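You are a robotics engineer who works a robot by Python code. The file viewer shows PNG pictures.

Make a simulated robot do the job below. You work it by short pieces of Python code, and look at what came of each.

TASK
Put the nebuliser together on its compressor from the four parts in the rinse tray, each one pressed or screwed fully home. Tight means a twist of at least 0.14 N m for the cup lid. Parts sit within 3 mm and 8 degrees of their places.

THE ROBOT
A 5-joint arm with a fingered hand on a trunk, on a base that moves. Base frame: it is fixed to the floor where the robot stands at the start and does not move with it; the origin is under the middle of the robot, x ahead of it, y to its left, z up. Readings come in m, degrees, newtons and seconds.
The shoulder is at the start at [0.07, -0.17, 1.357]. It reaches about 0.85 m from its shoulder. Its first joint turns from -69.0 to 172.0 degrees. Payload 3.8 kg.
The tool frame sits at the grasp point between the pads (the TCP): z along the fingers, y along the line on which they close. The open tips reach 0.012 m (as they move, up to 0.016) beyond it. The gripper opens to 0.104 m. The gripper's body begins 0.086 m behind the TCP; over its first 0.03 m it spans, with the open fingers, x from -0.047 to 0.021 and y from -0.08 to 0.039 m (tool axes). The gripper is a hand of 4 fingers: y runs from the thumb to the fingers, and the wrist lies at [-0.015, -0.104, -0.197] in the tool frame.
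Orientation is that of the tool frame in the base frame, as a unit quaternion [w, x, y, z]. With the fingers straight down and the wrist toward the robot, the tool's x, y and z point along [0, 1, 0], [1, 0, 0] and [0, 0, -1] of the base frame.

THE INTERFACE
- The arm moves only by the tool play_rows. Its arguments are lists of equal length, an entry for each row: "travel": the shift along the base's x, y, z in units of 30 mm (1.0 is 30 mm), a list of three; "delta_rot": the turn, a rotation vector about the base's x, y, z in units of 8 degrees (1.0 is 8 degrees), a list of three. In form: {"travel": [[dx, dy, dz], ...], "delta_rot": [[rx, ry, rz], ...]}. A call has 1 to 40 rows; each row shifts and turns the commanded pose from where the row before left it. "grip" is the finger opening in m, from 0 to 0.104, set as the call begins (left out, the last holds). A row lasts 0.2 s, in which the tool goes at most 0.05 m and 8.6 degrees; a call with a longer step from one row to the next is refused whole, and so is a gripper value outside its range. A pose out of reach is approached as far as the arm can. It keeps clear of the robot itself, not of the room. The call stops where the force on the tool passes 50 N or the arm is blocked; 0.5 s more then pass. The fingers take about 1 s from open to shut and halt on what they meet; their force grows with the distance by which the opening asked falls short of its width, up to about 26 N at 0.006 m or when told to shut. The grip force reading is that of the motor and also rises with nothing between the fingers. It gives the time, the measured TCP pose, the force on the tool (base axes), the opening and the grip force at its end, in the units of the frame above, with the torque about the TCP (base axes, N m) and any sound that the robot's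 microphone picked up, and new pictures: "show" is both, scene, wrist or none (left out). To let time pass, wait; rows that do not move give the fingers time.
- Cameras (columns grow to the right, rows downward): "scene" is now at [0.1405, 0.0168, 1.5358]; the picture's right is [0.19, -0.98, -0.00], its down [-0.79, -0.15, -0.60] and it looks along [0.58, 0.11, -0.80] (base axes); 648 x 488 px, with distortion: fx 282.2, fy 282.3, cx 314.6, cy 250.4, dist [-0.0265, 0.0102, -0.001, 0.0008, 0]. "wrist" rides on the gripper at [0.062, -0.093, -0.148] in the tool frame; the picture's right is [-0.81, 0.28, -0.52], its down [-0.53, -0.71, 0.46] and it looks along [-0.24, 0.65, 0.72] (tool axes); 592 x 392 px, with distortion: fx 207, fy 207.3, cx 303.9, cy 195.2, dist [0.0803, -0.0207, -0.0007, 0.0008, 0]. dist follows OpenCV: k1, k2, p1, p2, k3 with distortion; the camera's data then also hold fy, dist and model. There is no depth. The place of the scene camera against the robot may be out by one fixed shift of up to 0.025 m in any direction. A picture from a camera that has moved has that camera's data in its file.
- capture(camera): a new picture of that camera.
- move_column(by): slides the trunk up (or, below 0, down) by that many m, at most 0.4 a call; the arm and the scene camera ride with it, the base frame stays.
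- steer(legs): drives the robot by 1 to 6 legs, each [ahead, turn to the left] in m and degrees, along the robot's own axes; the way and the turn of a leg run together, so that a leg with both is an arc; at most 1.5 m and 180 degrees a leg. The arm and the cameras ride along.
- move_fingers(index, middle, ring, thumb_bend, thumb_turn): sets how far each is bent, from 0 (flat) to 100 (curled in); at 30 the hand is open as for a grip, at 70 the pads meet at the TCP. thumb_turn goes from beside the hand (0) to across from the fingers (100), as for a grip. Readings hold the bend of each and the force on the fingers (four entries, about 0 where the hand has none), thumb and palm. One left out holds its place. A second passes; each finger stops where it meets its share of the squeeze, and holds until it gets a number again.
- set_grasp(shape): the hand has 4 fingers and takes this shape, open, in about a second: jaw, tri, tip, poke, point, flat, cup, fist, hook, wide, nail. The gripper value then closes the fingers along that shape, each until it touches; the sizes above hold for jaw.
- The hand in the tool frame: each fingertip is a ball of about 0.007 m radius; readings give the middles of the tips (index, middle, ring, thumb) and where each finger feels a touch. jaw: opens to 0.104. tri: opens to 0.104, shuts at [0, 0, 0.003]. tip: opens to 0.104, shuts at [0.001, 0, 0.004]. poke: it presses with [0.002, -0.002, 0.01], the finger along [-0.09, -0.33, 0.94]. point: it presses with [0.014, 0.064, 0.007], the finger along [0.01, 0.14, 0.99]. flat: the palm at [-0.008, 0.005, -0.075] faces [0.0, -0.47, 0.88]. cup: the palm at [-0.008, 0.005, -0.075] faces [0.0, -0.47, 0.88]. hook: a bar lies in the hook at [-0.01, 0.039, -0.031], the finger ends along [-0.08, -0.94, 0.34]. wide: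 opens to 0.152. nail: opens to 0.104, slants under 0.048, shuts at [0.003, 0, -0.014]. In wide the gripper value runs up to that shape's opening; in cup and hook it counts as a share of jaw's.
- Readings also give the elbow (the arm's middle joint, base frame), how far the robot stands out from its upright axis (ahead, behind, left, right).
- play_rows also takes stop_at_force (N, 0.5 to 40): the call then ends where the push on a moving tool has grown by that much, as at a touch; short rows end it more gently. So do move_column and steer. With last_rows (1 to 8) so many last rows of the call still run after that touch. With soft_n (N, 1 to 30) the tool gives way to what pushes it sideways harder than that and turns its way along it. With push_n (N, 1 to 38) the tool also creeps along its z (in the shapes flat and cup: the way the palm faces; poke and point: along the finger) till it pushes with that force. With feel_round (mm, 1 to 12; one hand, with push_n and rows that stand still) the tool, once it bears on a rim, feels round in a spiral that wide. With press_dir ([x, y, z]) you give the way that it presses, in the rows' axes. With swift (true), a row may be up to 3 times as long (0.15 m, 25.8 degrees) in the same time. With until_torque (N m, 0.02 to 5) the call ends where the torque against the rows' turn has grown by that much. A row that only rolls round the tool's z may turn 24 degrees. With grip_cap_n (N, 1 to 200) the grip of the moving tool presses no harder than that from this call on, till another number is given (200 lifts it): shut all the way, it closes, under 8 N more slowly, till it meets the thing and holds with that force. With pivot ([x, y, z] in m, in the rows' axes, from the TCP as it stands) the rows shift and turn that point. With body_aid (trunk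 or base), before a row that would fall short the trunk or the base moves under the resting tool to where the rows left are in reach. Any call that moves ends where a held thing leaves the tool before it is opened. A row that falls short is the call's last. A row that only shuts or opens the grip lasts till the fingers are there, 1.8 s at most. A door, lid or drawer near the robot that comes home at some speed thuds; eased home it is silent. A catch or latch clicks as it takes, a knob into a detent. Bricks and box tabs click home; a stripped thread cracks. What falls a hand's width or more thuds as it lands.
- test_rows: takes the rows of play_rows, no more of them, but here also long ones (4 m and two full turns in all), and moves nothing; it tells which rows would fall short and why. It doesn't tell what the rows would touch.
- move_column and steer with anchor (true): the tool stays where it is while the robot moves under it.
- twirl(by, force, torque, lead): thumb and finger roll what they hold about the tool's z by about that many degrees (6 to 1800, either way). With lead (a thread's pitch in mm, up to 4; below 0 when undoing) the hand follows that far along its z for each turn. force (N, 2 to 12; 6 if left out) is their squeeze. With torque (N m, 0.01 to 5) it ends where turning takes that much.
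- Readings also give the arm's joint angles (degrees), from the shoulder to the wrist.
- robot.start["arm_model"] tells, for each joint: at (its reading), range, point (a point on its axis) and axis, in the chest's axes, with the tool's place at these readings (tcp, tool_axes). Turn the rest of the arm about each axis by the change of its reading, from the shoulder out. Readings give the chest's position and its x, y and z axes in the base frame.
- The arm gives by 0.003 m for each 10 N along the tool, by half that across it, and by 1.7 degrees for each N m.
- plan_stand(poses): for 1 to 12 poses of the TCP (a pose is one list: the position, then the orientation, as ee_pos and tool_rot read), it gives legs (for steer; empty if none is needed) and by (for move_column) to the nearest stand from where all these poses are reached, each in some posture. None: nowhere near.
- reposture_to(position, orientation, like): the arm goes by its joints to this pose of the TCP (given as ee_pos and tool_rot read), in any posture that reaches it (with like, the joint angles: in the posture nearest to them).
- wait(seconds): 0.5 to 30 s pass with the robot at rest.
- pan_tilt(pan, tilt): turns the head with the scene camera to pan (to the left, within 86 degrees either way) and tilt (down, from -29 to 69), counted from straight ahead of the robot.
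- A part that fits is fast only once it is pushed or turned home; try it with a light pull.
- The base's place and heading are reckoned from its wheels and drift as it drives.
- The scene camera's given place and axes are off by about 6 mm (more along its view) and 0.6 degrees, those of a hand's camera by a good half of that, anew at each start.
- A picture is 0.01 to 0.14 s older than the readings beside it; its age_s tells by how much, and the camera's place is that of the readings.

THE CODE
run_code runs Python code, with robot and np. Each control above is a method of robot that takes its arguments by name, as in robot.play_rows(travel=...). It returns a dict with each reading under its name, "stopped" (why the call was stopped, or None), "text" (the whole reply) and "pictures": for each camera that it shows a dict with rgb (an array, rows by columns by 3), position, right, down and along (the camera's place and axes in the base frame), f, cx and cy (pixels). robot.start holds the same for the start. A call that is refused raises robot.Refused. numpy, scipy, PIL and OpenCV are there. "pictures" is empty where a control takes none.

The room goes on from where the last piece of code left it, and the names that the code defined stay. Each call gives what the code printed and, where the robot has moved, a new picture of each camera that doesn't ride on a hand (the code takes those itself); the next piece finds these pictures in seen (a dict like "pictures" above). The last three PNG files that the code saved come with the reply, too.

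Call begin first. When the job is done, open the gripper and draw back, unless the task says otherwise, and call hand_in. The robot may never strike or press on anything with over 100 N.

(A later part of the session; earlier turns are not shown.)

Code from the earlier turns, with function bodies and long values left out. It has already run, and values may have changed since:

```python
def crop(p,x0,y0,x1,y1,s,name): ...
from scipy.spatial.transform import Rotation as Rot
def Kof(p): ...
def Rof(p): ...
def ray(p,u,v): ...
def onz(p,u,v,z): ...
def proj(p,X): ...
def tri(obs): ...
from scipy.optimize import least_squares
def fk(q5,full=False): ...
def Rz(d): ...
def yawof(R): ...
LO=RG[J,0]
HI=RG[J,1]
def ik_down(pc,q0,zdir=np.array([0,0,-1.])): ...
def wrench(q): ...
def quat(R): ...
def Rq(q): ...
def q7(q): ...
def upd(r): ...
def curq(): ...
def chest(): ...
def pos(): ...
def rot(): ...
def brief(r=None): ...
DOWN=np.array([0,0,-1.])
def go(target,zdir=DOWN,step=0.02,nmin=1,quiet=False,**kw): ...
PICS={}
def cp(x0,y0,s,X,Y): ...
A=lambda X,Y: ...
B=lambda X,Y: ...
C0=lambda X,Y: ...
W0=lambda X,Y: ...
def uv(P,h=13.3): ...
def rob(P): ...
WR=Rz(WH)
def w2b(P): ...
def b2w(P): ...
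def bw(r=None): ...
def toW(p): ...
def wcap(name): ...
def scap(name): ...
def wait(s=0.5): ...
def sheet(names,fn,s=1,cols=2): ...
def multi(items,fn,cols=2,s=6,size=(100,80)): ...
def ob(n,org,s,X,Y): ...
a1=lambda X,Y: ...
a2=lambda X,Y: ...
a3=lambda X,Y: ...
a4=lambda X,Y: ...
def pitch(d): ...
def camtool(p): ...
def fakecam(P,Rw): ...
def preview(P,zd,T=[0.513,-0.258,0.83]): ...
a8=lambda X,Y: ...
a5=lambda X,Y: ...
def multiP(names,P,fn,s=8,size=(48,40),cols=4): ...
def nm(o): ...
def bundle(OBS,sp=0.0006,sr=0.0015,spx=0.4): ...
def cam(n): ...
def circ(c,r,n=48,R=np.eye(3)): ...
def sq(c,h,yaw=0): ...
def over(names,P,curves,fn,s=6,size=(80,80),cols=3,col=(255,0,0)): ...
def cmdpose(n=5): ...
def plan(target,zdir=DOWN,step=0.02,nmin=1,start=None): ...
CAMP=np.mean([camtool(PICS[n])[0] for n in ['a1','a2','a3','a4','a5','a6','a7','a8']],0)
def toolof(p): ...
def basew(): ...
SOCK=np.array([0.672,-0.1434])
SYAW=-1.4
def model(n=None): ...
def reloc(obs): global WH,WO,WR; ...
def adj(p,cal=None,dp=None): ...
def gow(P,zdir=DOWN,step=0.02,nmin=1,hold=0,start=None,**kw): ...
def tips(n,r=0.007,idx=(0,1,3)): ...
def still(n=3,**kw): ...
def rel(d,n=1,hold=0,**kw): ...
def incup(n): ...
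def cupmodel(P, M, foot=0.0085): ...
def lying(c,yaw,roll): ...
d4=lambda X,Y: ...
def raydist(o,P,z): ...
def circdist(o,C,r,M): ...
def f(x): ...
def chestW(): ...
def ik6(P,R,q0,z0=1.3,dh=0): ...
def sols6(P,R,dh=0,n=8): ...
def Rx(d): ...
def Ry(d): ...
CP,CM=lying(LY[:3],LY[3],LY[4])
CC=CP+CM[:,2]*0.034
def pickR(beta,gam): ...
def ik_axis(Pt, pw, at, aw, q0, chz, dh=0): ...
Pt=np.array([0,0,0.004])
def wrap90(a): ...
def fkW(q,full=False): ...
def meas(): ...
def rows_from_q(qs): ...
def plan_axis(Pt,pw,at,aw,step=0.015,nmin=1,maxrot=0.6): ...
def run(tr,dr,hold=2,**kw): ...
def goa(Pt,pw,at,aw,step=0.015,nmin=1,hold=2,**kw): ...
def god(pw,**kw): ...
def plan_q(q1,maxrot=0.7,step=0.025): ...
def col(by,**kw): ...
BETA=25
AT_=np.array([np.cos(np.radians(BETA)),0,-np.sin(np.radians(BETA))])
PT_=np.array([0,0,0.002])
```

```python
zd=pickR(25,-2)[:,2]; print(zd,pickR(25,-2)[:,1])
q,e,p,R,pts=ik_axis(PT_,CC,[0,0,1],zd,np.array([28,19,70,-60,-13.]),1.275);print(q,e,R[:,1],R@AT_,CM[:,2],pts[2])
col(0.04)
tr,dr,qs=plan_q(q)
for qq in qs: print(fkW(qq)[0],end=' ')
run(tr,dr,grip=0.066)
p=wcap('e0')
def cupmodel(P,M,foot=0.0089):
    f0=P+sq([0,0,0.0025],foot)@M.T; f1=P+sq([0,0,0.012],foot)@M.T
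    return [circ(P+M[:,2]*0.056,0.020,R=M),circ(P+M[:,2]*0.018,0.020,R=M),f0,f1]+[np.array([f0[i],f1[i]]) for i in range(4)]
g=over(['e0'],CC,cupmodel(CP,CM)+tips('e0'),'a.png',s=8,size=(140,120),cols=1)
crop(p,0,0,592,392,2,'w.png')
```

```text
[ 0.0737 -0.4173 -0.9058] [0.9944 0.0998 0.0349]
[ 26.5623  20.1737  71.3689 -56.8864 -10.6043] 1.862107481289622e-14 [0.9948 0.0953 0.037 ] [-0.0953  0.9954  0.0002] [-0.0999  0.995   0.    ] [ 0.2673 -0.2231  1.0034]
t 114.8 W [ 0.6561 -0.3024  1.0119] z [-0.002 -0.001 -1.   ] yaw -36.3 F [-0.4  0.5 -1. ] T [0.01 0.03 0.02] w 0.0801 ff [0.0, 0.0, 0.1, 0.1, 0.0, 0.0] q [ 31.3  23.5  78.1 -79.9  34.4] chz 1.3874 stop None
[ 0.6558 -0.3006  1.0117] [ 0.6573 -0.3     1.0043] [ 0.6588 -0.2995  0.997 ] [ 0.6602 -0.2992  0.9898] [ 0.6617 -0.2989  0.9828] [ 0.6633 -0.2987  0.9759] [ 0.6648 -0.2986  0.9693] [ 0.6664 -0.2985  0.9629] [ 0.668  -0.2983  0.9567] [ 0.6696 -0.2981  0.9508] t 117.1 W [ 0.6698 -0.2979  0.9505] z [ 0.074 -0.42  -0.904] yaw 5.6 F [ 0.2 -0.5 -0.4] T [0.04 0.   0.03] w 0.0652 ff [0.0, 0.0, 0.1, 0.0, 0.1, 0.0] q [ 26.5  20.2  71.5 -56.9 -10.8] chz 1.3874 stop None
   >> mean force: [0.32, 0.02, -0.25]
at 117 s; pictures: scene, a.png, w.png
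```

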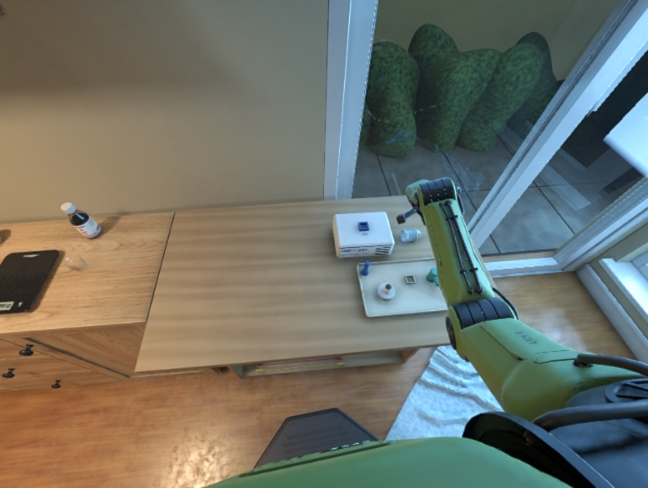

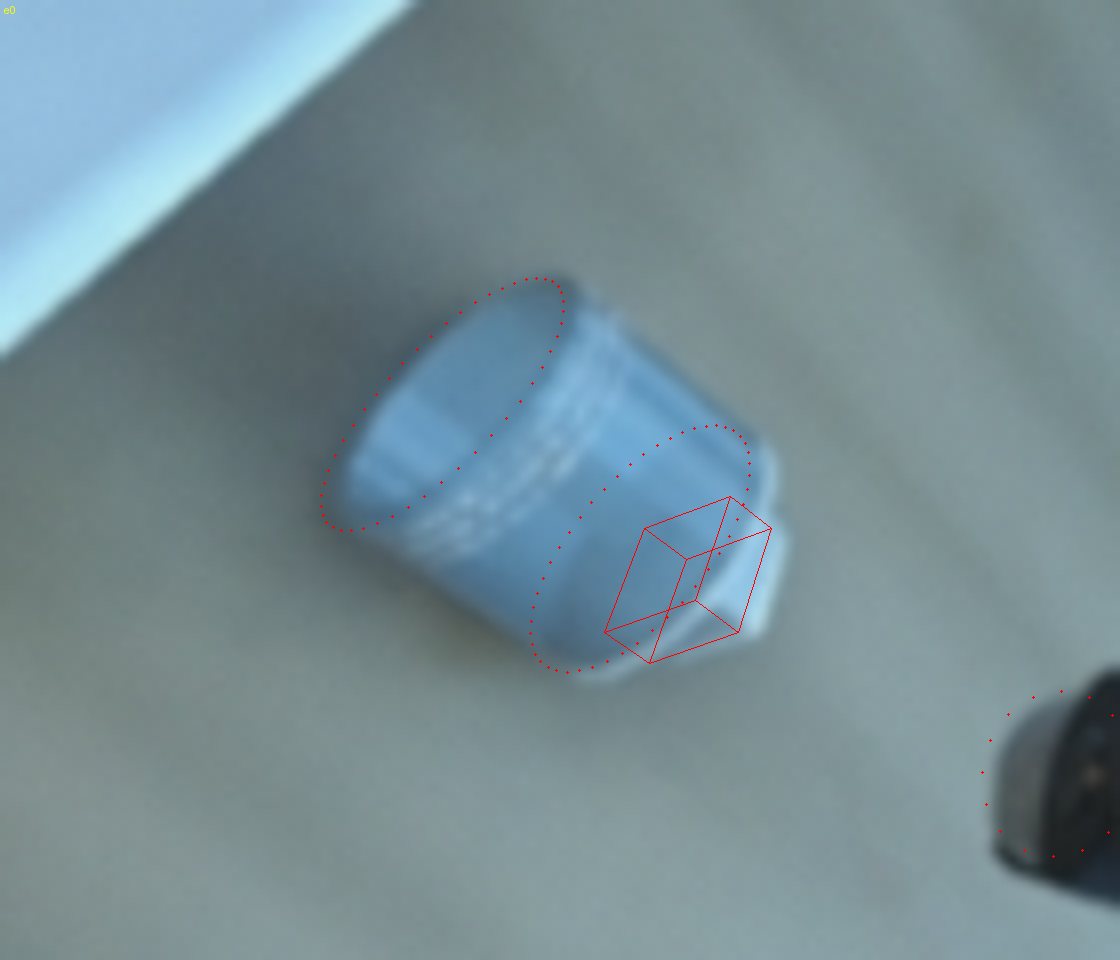

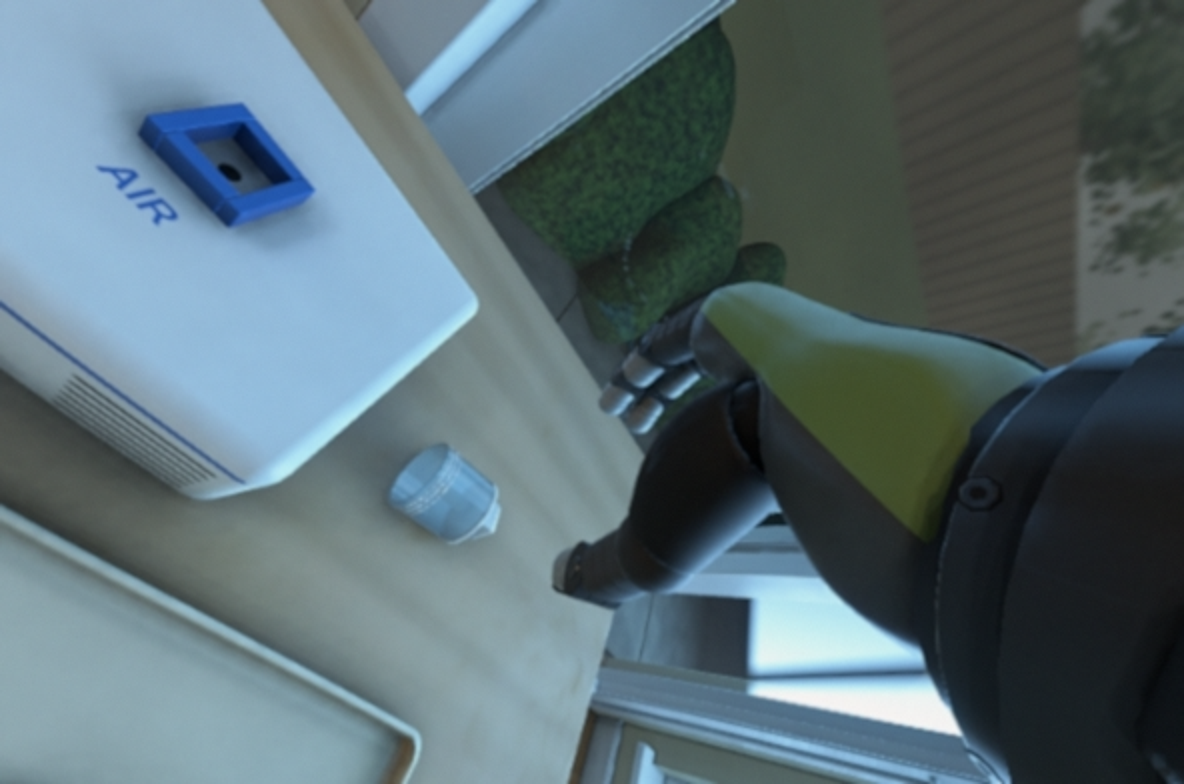

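```python
col(-0.065,stop_at_force=4);wait()
p=wcap('e1');print(toolof(p)[0])
g=over(['e0','e1'],CC,lambda n:cupmodel(CP,CM)+tips(n),'a.png',s=7,size=(110,120),cols=2)
g3=over(['e0','e1'],[*SOCK,0.895],model(),'b.png',s=6,size=(120,90),cols=2)
crop(p,0,0,592,392,2,'w.png')
```

```text
t 121.7 W [ 0.6705 -0.2971  0.8856] z [ 0.075 -0.417 -0.906] yaw 5.7 F [0.1 0.4 0.3] T [ 0.04 -0.01  0.01] w 0.0652 ff [0.1, 0.1, 0.0, 0.0, 0.0, 0.0] q [ 26.6  20.1  70.8 -56.4 -10.7] chz 1.3249 stop None
[ 0.6698 -0.2964  0.885 ]
at 122 s; pictures: scene, a.png, b.png, w.png
```

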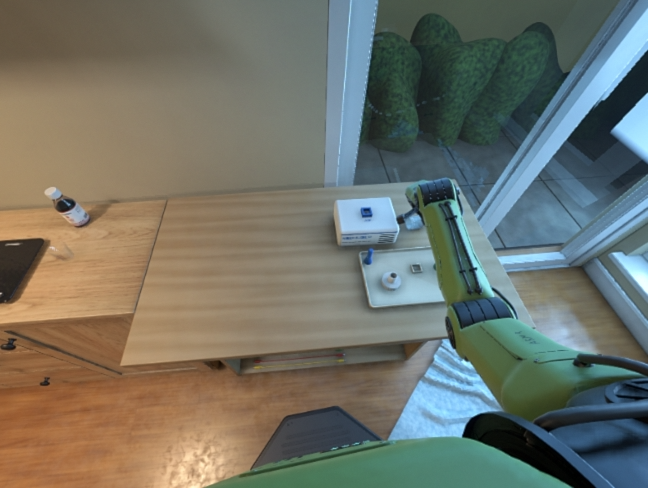

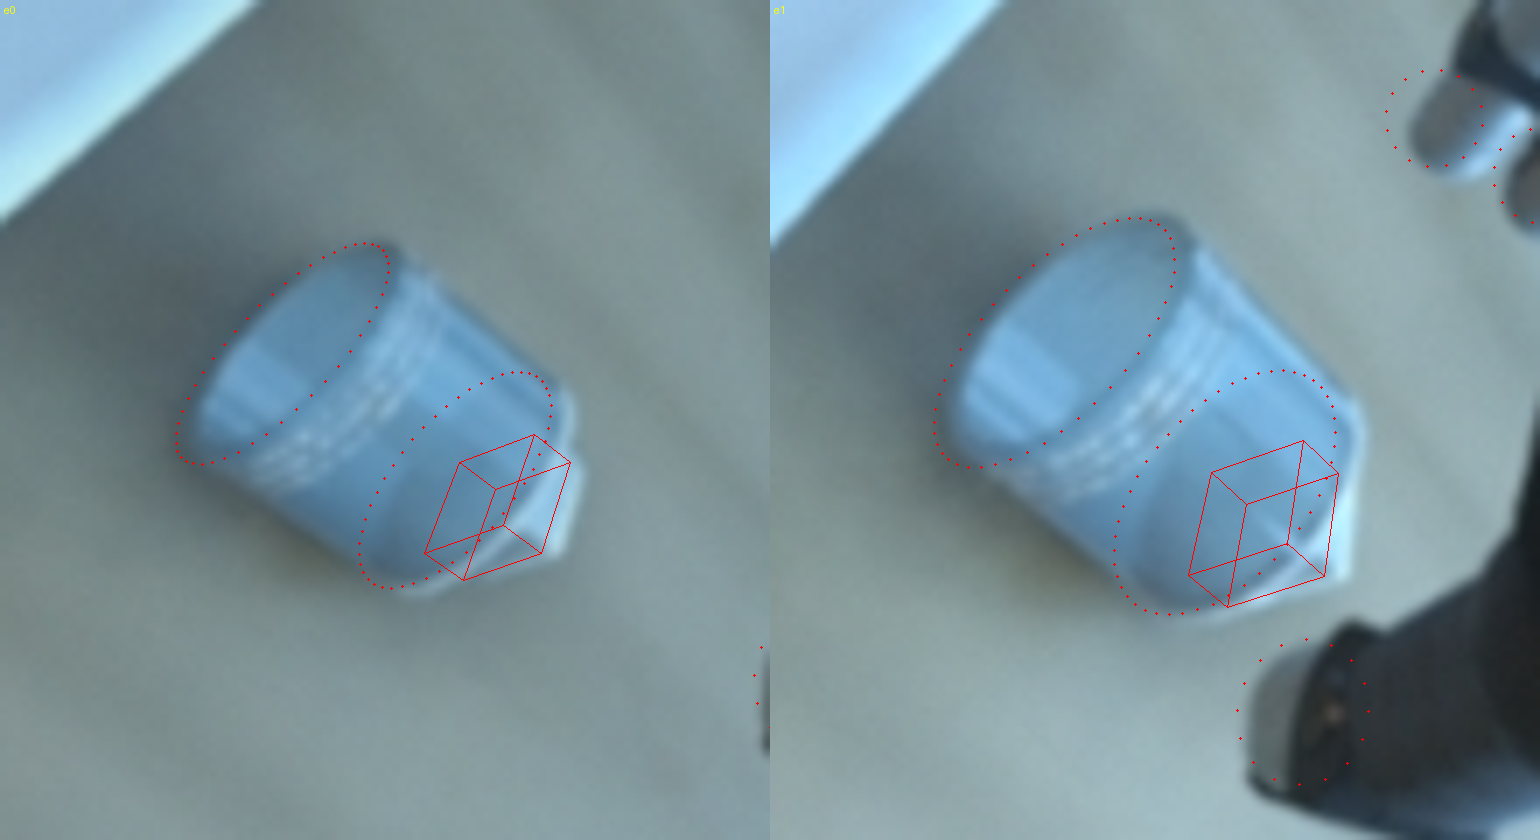

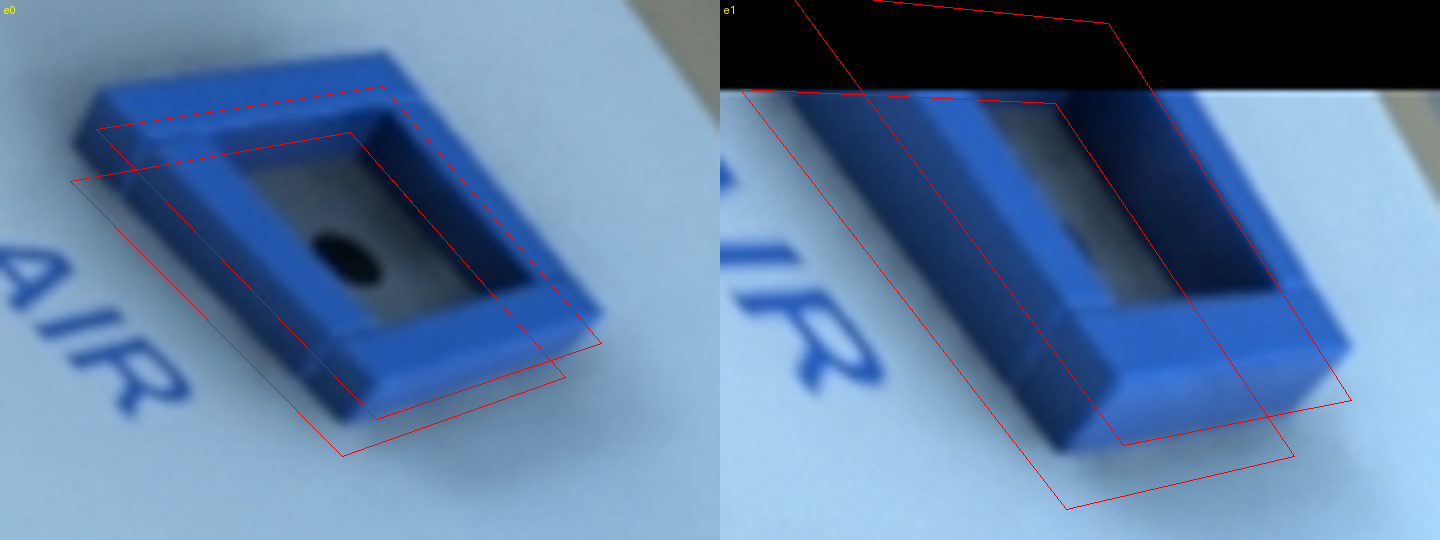

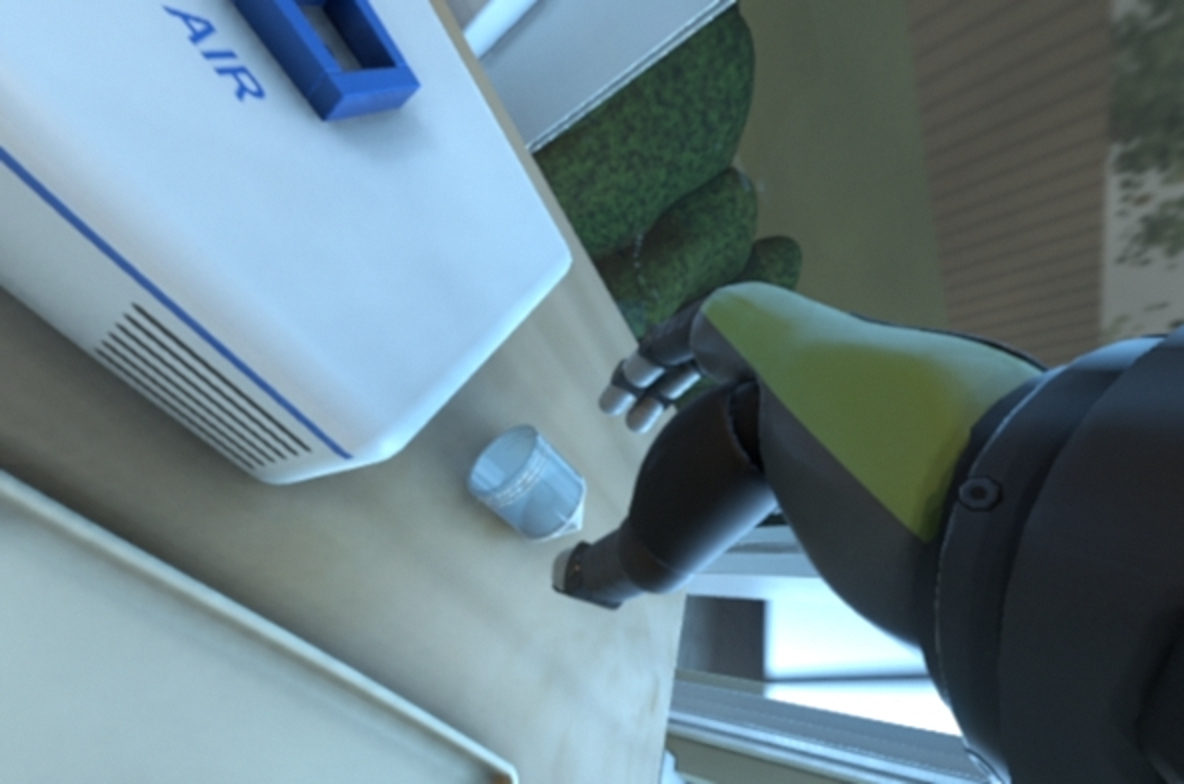

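```python
goa(PT_,CC+[0.0005,0,0.046],[0,0,1],zd)
col(-0.04,stop_at_force=3)
p=wcap('e2');print(toolof(p)[0])
r=col(-0.018,stop_at_force=2)
p=wcap('e3');P,R=toolof(p);print(P,P+np.array(r['fingertips'])@R.T)
g=over(['e2','e3'],CC,lambda n:cupmodel(CP,CM)+tips(n),'a.png',s=6,size=(120,130),cols=2)
```

```text
t 122.9 W [ 0.6706 -0.2971  0.8857] z [ 0.074 -0.415 -0.907] yaw 5.5 F [-0.2 -0.4 -0.6] T [ 0.05  0.06 -0.02] w 0.0652 ff [0.0, 0.0, 0.0, 0.0, 0.0, 0.0] q [ 26.6  20.   70.9 -56.4 -10.7] chz 1.3249 stop None
   >> mean force: [-0.61, 0.13, 0.15]
t 126.0 W [ 0.6695 -0.2983  0.8462] z [ 0.074 -0.417 -0.906] yaw 5.5 F [ 0.6 -0.1 -0.6] T [-0.03  0.01  0.02] w 0.0652 ff [0.1, 0.0, 0.0, 0.0, 0.0, 0.0] q [ 26.6  20.2  71.2 -56.8 -10.7] chz 1.2824 stop None
[ 0.6705 -0.2982  0.8456]
t 127.5 W [ 0.6697 -0.2986  0.8348] z [ 0.077 -0.417 -0.905] yaw 5.6 F [ 0.8 -0.2  0. ] T [ 0.03 -0.06 -0.03] w 0.0652 ff [0.6, 0.0, 0.1, 0.0, 0.1, 0.1] q [ 26.7  20.1  70.9 -56.4 -10.7] chz 1.2721 stop the force on the tool changed by as much as was asked; the commanded pose is now the measured one
   >> touch: [[0.0125, 0.0424, 0.0103], -, -, -]
   >> stopped: the force on the tool changed by as much as was asked; the commanded pose is now the measured one
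[ 0.6704 -0.298   0.8339] [[ 0.7096 -0.2887  0.8285]
 [ 0.7119 -0.303   0.8362]
 [ 0.6614 -0.2986  0.8939]
 [ 0.6294 -0.3034  0.8295]]
at 128 s; pictures: scene, a.png
```

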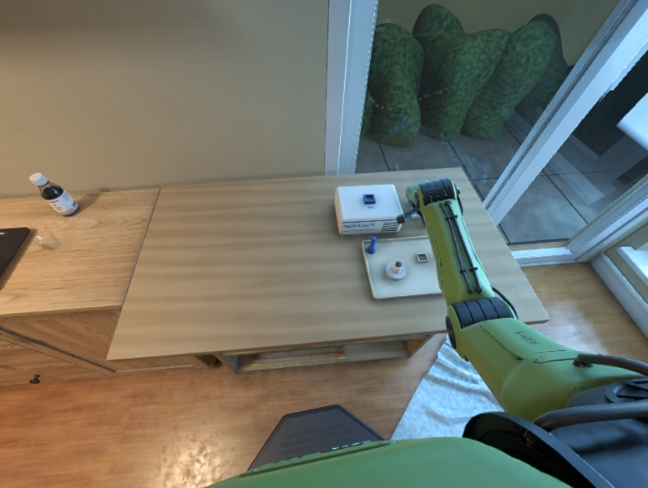

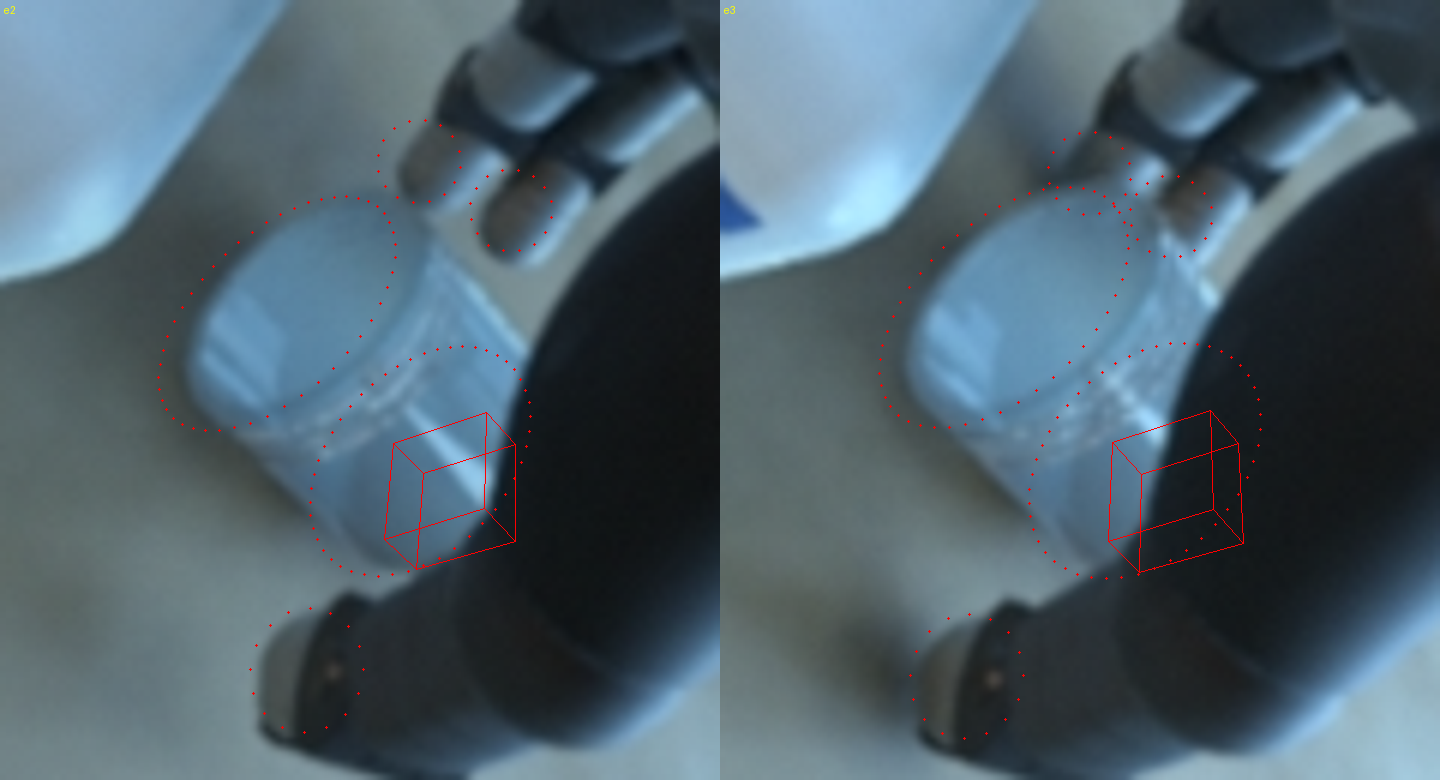

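```python
o=g('e2',310,307); rimc=onz(*o,0.841); print('rim centre',rimc,'model',CP+CM[:,2]*0.056)
CC2=rimc-CM[:,2]*0.022; print(CC2,CC)
col(0.009);wait()
tgt=CC2+np.array([0.0005,0.001,0]); 
goa(PT_,tgt,[0,0,1],zd)
p=wcap('e4');P,R=toolof(p);print(P+R@PT_,tgt,R[:,1])
CP2=CC2-CM[:,2]*0.034
g=over(['e4'],CC2,lambda n:cupmodel(CP2,CM)+tips(n),'a.png',s=7,size=(120,130),cols=1)
```

```text
rim centre [ 0.668  -0.2783  0.841 ] model [ 0.6669 -0.276   0.8367]
[ 0.6702 -0.3002  0.841 ] [ 0.6691 -0.2979  0.8367]
t 128.2 W [ 0.6696 -0.2987  0.843 ] z [ 0.074 -0.417 -0.906] yaw 5.5 F [-0.6 -0.2 -0.3] T [-0.04 -0.    0.02] w 0.0653 ff [0.1, 0.0, 0.0, 0.0, 0.0, 0.0] q [ 26.7  20.2  71.2 -56.8 -10.7] chz 1.2792 stop None
t 129.4 W [ 0.6705 -0.2985  0.8428] z [ 0.076 -0.419 -0.905] yaw 5.6 F [0.9 0.6 0.2] T [0.   0.   0.03] w 0.0653 ff [0.0, 0.0, 0.0, 0.0, 0.1, 0.0] q [ 26.8  20.3  71.3 -57.  -10.7] chz 1.279 stop None
   >> mean force: [0.21, 0.27, 0.42]
[ 0.671  -0.2996  0.8409] [ 0.6707 -0.2992  0.841 ] [0.9949 0.0936 0.0382]
at 129 s; pictures: scene, a.png
```

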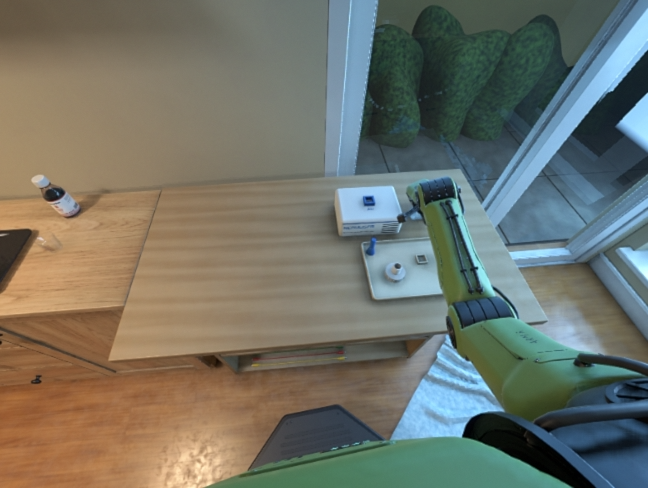

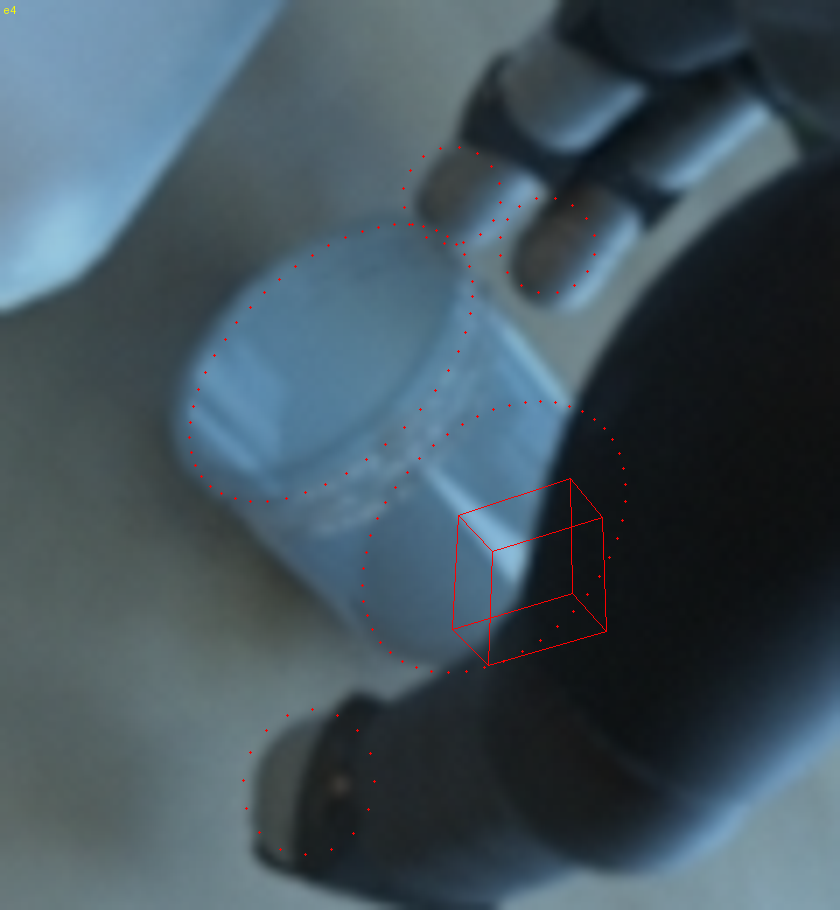

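```python
goa(PT_,tgt+[-0.0003,0.003,0],[0,0,1],zd,hold=3,grip=0.048)
p=wcap('e5')
r=still(6,grip=0.0,grip_cap_n=5);print(r['fingertips'],r['finger_force'])
p=wcap('e6');P,R=toolof(p);print(P+R@PT_)
CP2=CC2-CM[:,2]*0.034+[0,0.0015,0]
g=over(['e5','e6'],CC2,lambda n:cupmodel(CP2,CM)+tips(n),'a.png',s=7,size=(110,120),cols=2)
```

```text
t 130.7 W [ 0.6699 -0.2954  0.8437] z [ 0.077 -0.415 -0.907] yaw 5.6 F [ 0.6 -0.  -0.7] T [-0.01  0.03  0.  ] w 0.0461 ff [0.1, 0.0, 0.0, 0.1, 0.0, 0.1] q [ 26.6  20.   71.7 -57.2 -10.7] chz 1.279 stop None
   >> mean force: [-0.25, -0.08, 0.32]
t 132.7 W [ 0.6702 -0.2955  0.8439] z [ 0.077 -0.415 -0.907] yaw 5.6 F [-1.1  0.6 -0.4] T [-0.01  0.02 -0.01] w 0.0373 ff [2.1, 2.1, 0.0, 0.0, 4.4, 0.0] q [ 26.6  20.   71.7 -57.2 -10.7] chz 1.279 stop None
   >> mean force: [-0.03, -0.07, 0.33]
   >> touch: [[0.0079, 0.019, 0.0026], [-0.0073, 0.019, 0.0049], -, [-0.0003, -0.0199, 0.0035]]
[[0.0085, 0.0251, 0.0043], [-0.0086, 0.0256, 0.0039], [-0.025, -0.0063, -0.0629], [0.0005, -0.026, 0.0018]] 4.6
[ 0.6703 -0.2957  0.8424]
at 133 s; pictures: scene, a.png
```

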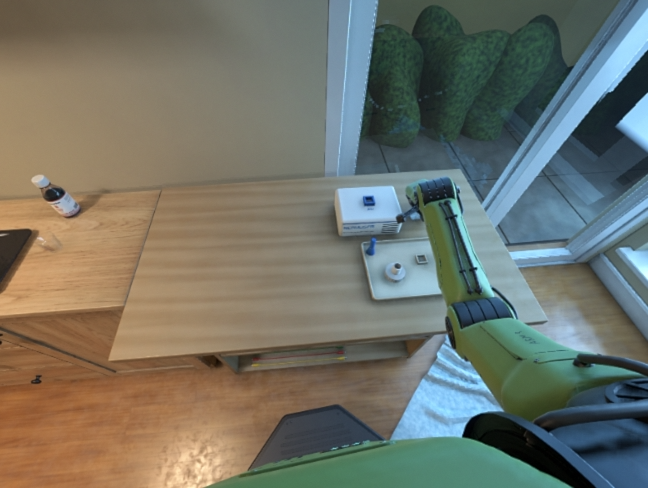

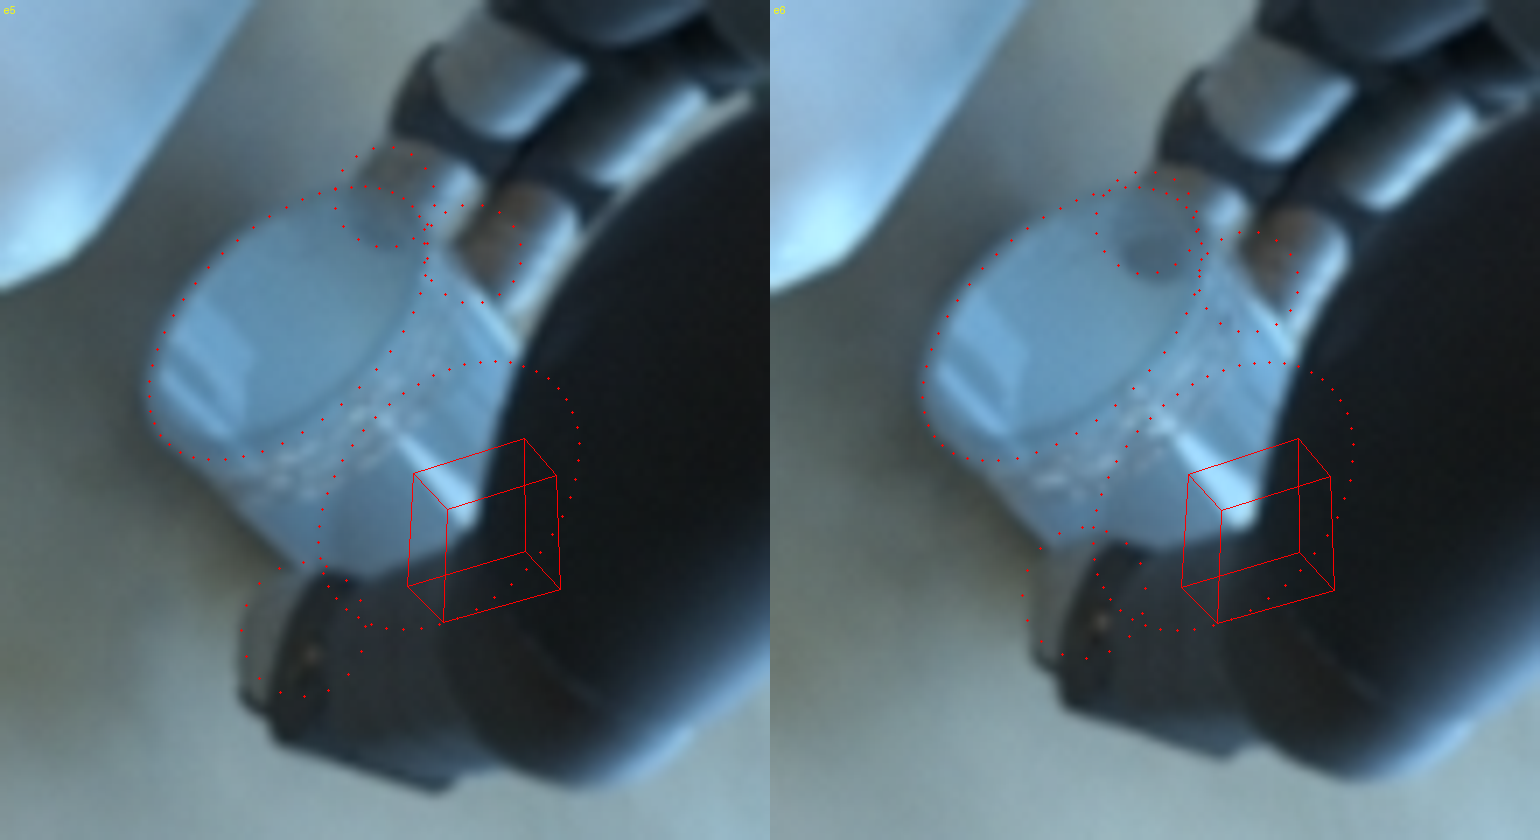

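```python
P,R=toolof(PICS['e6']); HP=R.T@(CP2-P); HM=R.T@CM; print(HP,HM)
def held(n,HP_=None,HM_=None):
    P,R=toolof(PICS[n]); return cupmodel(P+R@(HP if HP_ is None else HP_),R@(HM if HM_ is None else HM_))
col(0.015);wait(2);bw();p=wcap('e7')
g=over(['e6','e7'],np.array([toolof(PICS[n])[0] for n in ['e6','e7']]),held,'a.png',s=7,size=(110,120),cols=2)
# placing postures
for dh in (20,22,24,26):
  o=[]
  for chz in (1.25,1.3,1.35,1.4):
    q,e,p_,R_,pts=ik_axis(HP,np.array([*SOCK,0.90]),HM[:,2],np.array([0,0,1.]),np.array([-10,50,80,0,125.]),chz,dh)
    fx=(R_@HM)[:,0]
    o.append((chz,q.round(0).tolist(),'foot %.1f'%wrap90(np.degrees(np.arctan2(fx[1],fx[0])))) if e<1e-3 else None)
  print('heading',dh+basew()[2].round(1),o)
```

```text
[-0.0329 -0.0005  0.0188] [[ 0.111   0.4067  0.9068]
 [ 0.9656 -0.2601 -0.0016]
 [ 0.2352  0.8758 -0.4216]]
t 133.6 W [ 0.6708 -0.2959  0.8592] z [ 0.075 -0.415 -0.907] yaw 5.7 F [-0.3  0.6 -0.6] T [ 0.02 -0.    0.  ] w 0.0373 ff [2.1, 2.1, 0.0, 0.1, 4.2, 0.1] q [ 26.7  20.   71.3 -56.9 -10.8] chz 1.2954 stop None
   >> touch: [[0.0084, 0.0182, 0.0024], [-0.0078, 0.0191, 0.0048], -, [0.0001, -0.0204, 0.0033]]
t 135.6 W [ 0.6708 -0.2958  0.8596] z [ 0.076 -0.413 -0.907] yaw 5.7 F [-1.1 -0.7 -0.7] T [-0.   -0.02  0.  ] w 0.0373 ff [2.3, 2.1, 0.0, 0.0, 4.3, 0.0] q [ 26.7  20.   71.4 -57.  -10.8] chz 1.2954 stop None
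   >> mean force: [-0.12, 0.04, -0.14]
   >> touch: [[0.0077, 0.0191, 0.003], [-0.0081, 0.0188, 0.0055], -, [0.0004, -0.0196, 0.003]]
heading 25.2 [(1.25, [-20.0, 66.0, 93.0, -2.0, 140.0], 'foot -9.3'), (1.3, [-16.0, 54.0, 90.0, -7.0, 131.0], 'foot -15.9'), (1.35, [-12.0, 45.0, 82.0, -4.0, 122.0], 'foot -18.7'), (1.4, [-7.0, 38.0, 72.0, 2.0, 115.0], 'foot -20.5')]
heading 27.2 [(1.25, [-22.0, 70.0, 86.0, 11.0, 142.0], 'foot -1.0'), (1.3, [-19.0, 59.0, 86.0, 2.0, 134.0], 'foot -9.8'), (1.35, [-14.0, 49.0, 80.0, 2.0, 125.0], 'foot -14.8'), (1.4, [-9.0, 41.0, 70.0, 6.0, 118.0], 'foot -17.7')]
heading 29.2 [(1.25, [-24.0, 72.0, 80.0, 22.0, 142.0], 'foot 5.3'), (1.3, [-21.0, 62.0, 81.0, 12.0, 135.0], 'foot -3.9'), (1.35, [-16.0, 52.0, 77.0, 8.0, 128.0], 'foot -10.5'), (1.4, [-11.0, 43.0, 68.0, 10.0, 120.0], 'foot -14.7')]
heading 31.2 [(1.25, [-25.0, 73.0, 74.0, 30.0, 142.0], 'foot 10.5'), (1.3, [-22.0, 64.0, 75.0, 20.0, 136.0], 'foot 1.5'), (1.35, [-18.0, 54.0, 73.0, 15.0, 129.0], 'foot -6.2'), (1.4, [-13.0, 46.0, 65.0, 15.0, 122.0], 'foot -11.5')]
at 136 s; pictures: scene, a.png
```

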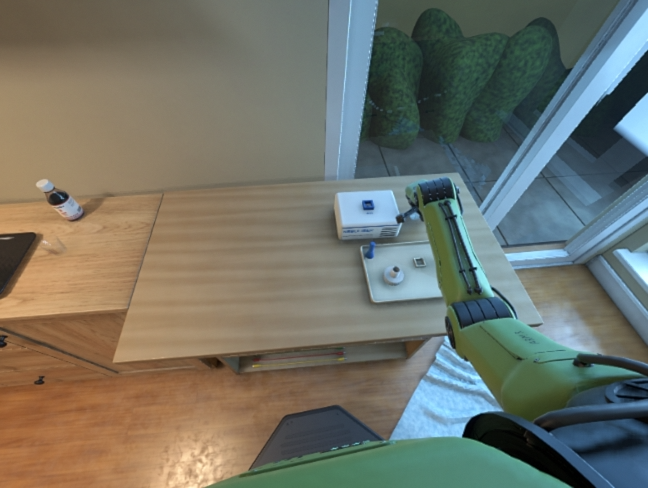

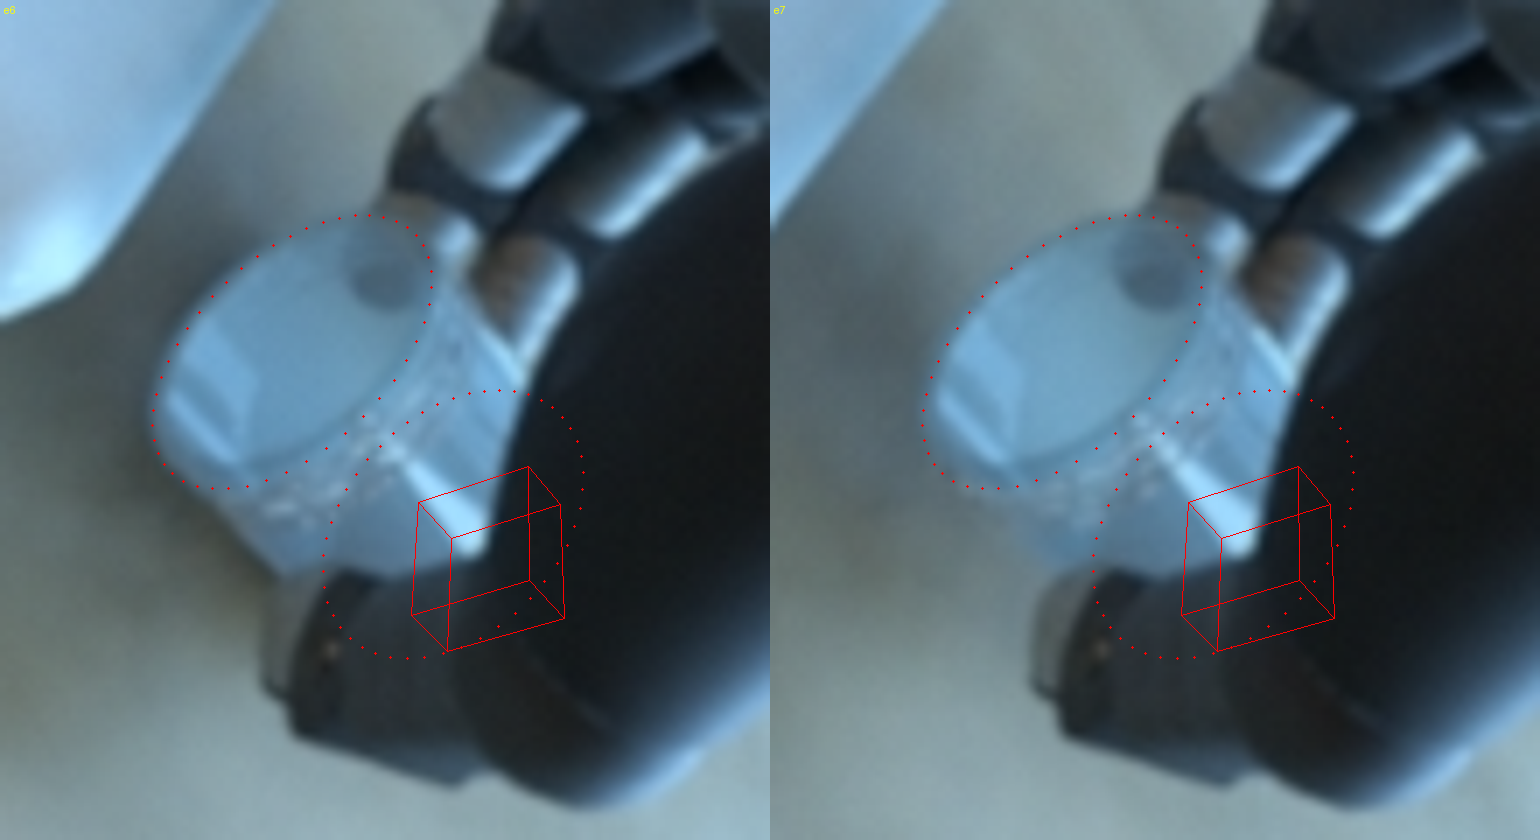

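```python
col(0.095)
r=upd(robot.steer(legs=[[0,30.3-basew()[2]]]));bw();print(basew())
for chz in (1.27,1.29,1.31,1.33):
    q,e,p_,R_,pts=ik_axis(HP,np.array([*SOCK,0.90]),HM[:,2],np.array([0,0,1.]),np.array([-10,50,80,0,125.]),chz)
    fx=(R_@HM)[:,0];print(chz,q.round(1),e,wrap90(np.degrees(np.arctan2(fx[1],fx[0]))),pts[2],pts[3])
q,e,p_,R_,pts=ik_axis(HP,np.array([SOCK[0],SOCK[1]-0.03,0.90]),HM[:,2],np.array([0,0,1.]),np.array([-10,50,80,0,125.]),1.32)
tr,dr,qs=plan_q(q)
for qq in qs[::2]:
    P,R,pts=fkW(qq,True);print(P,(R@HM[:,2]).round(2),'cam',(P+R@CAMP).round(2),'wr',pts[3].round(2))
print(len(tr),robot.test_rows(travel=tr,delta_rot=dr)['text'])
```

```text
t 137.3 W [ 0.6701 -0.2971  0.9535] z [ 0.074 -0.416 -0.906] yaw 5.7 F [0.3 0.7 0.4] T [ 0.06 -0.   -0.02] w 0.0373 ff [2.2, 2.1, 0.1, 0.1, 4.4, 0.0] q [ 26.7  20.   71.1 -56.7 -10.8] chz 1.3906 stop None
   >> touch: [[0.008, 0.0189, 0.0042], [-0.0084, 0.0188, 0.005], -, [0.0005, -0.0199, 0.0031]]
t 139.2 W [0.7499 0.0341 0.953 ] z [ 0.249 -0.337 -0.908] yaw 32.0 F [ 0.4 -0.2  0. ] T [ 0.    0.02 -0.01] w 0.0369 ff [2.1, 2.0, 0.0, 0.1, 4.2, 0.0] q [ 26.6  20.   71.3 -56.7 -10.7] chz 1.3906 stop None
   >> touch: [[0.0077, 0.0193, 0.0029], [-0.0083, 0.0191, 0.0053], -, [-0.0005, -0.0201, 0.0031]]
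[ 0.0018  0.0419 31.7124]
1.27 [-24.1  69.5  74.1  27.2 139.7] 6.495943112491131e-13 7.652718359580078 [ 0.2999 -0.3507  1.1495] [ 0.5447 -0.3167  1.0075]
1.29 [-23.2  65.9  74.6  23.3 137.5] 3.4265763464660184e-14 4.0369904942398875 [ 0.2907 -0.3468  1.1509] [ 0.534  -0.3083  1.0075]
1.31 [-21.9  62.1  74.6  19.9 135.1] 5.170776817624066e-15 0.553289262583931 [ 0.2818 -0.3407  1.1516] [ 0.5243 -0.2996  1.0075]
1.33 [-20.3  58.3  73.8  17.3 132.4] 7.303247467240718e-10 -2.6540403760393403 [ 0.2737 -0.3324  1.1523] [ 0.5158 -0.2911  1.0075]
[0.7495 0.0346 0.9538] [-0.53  0.85  0.  ] cam [0.6  0.08 1.06] wr [0.62 0.03 1.13]
[0.7546 0.0025 0.9397] [-0.42  0.9   0.07] cam [0.61 0.06 1.04] wr [ 0.61 -0.    1.11]
[ 0.7581 -0.028   0.9304] [-0.33  0.93  0.16] cam [0.61 0.03 1.03] wr [ 0.6  -0.03  1.09]
[ 0.7598 -0.0563  0.9255] [-0.26  0.93  0.26] cam [0.61 0.   1.02] wr [ 0.6  -0.07  1.08]
[ 0.7595 -0.0818  0.925 ] [-0.22  0.9   0.37] cam [ 0.61 -0.03  1.02] wr [ 0.59 -0.1   1.07]
[ 0.757  -0.1042  0.9282] [-0.2   0.85  0.48] cam [ 0.61 -0.06  1.03] wr [ 0.58 -0.14  1.06]
[ 0.752  -0.1233  0.9347] [-0.2   0.78  0.59] cam [ 0.6  -0.09  1.03] wr [ 0.57 -0.17  1.05]
[ 0.7444 -0.1389  0.9438] [-0.21  0.69  0.7 ] cam [ 0.59 -0.12  1.05] wr [ 0.56 -0.2   1.05]
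[ 0.7342 -0.1513  0.9548] [-0.21  0.57  0.79] cam [ 0.58 -0.14  1.06] wr [ 0.55 -0.23  1.05]
[ 0.7216 -0.1608  0.9673] [-0.2   0.44  0.88] cam [ 0.57 -0.17  1.07] wr [ 0.54 -0.26  1.05]
[ 0.7067 -0.1679  0.9806] [-0.17  0.29  0.94] cam [ 0.56 -0.2   1.09] wr [ 0.53 -0.28  1.06]
[ 0.6899 -0.173   0.9945] [-0.1   0.14  0.98] cam [ 0.56 -0.23  1.11] wr [ 0.53 -0.31  1.07]
[ 0.6717 -0.1766  1.0084] [0. 0. 1.] cam [ 0.55 -0.26  1.13] wr [ 0.52 -0.33  1.08]
24 every row is in reach
fingertips at the last pose, as now bent (base frame): [[0.703, 0.177, 1.014], [0.702, 0.169, 0.998], [0.669, 0.102, 1.013], [0.651, 0.174, 1.007]]
at 139 s; pictures: scene
```

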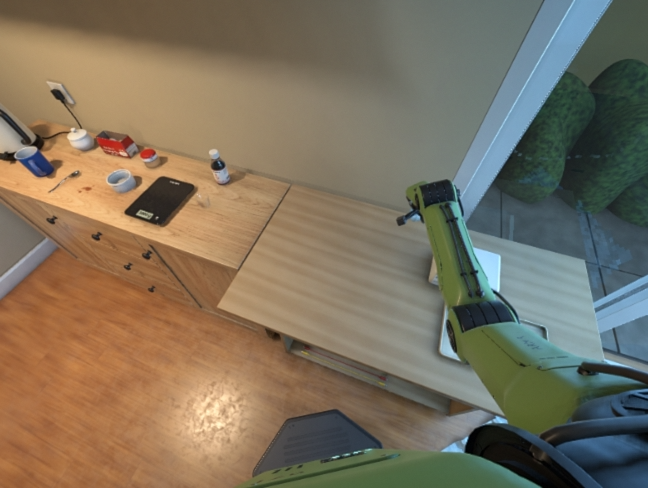

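```python
col(0.05)
tr,dr,qs=plan_q(q,maxrot=0.55);print(len(tr))
run(tr,dr)
r=upd(robot.pan_tilt(pan=-45,tilt=52));bw()
p=wcap('f0');s=scap('sf0')
crop(p,0,0,592,392,2,'w.png')
g=over(['e7','f0'],np.array([toolof(PICS[n])[0] for n in ['e7','f0']]),held,'a.png',s=7,size=(110,120),cols=2)
```

```text
t 140.4 W [0.7501 0.0346 1.0029] z [ 0.248 -0.337 -0.908] yaw 31.9 F [ 0.3 -0.2 -0.1] T [ 0.    0.02 -0.03] w 0.0369 ff [2.2, 2.0, 0.0, 0.0, 4.2, 0.0] q [ 26.7  20.   71.5 -57.  -10.7] chz 1.4401 stop None
   >> touch: [[0.0072, 0.0185, 0.0038], [-0.0074, 0.019, 0.0049], -, [0.0001, -0.0197, 0.003]]
30
t 147.1 W [ 0.6697 -0.1787  1.0568] z [ 0.243  0.875 -0.418] yaw -15.5 F [-0.8  0.2 -0.8] T [ 0.02 -0.02 -0.02] w 0.0369 ff [2.1, 2.0, 0.0, 0.0, 4.2, 0.1] q [-21.3  61.   67.7  25.8 134.2] chz 1.4412 stop None
   >> mean force: [-0.13, -0.01, -0.25]
   >> touch: [[0.0082, 0.0192, 0.0026], [-0.0081, 0.0187, 0.0051], -, [0.0007, -0.0203, 0.0032]]
t 148.5 W [ 0.6694 -0.1789  1.0566] z [ 0.243  0.874 -0.42 ] yaw -15.5 F [-0.   0.3  0.3] T [ 0.01 -0.02  0.03] w 0.0369 ff [2.1, 1.9, 0.1, 0.0, 4.2, 0.1] q [-21.3  61.   67.7  25.8 134.2] chz 1.4412 stop None
   >> touch: [[0.0075, 0.0189, 0.0026], [-0.0084, 0.0187, 0.0054], -, [0.0, -0.0201, 0.0031]]
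at 148 s; pictures: scene, w.png, a.png
```

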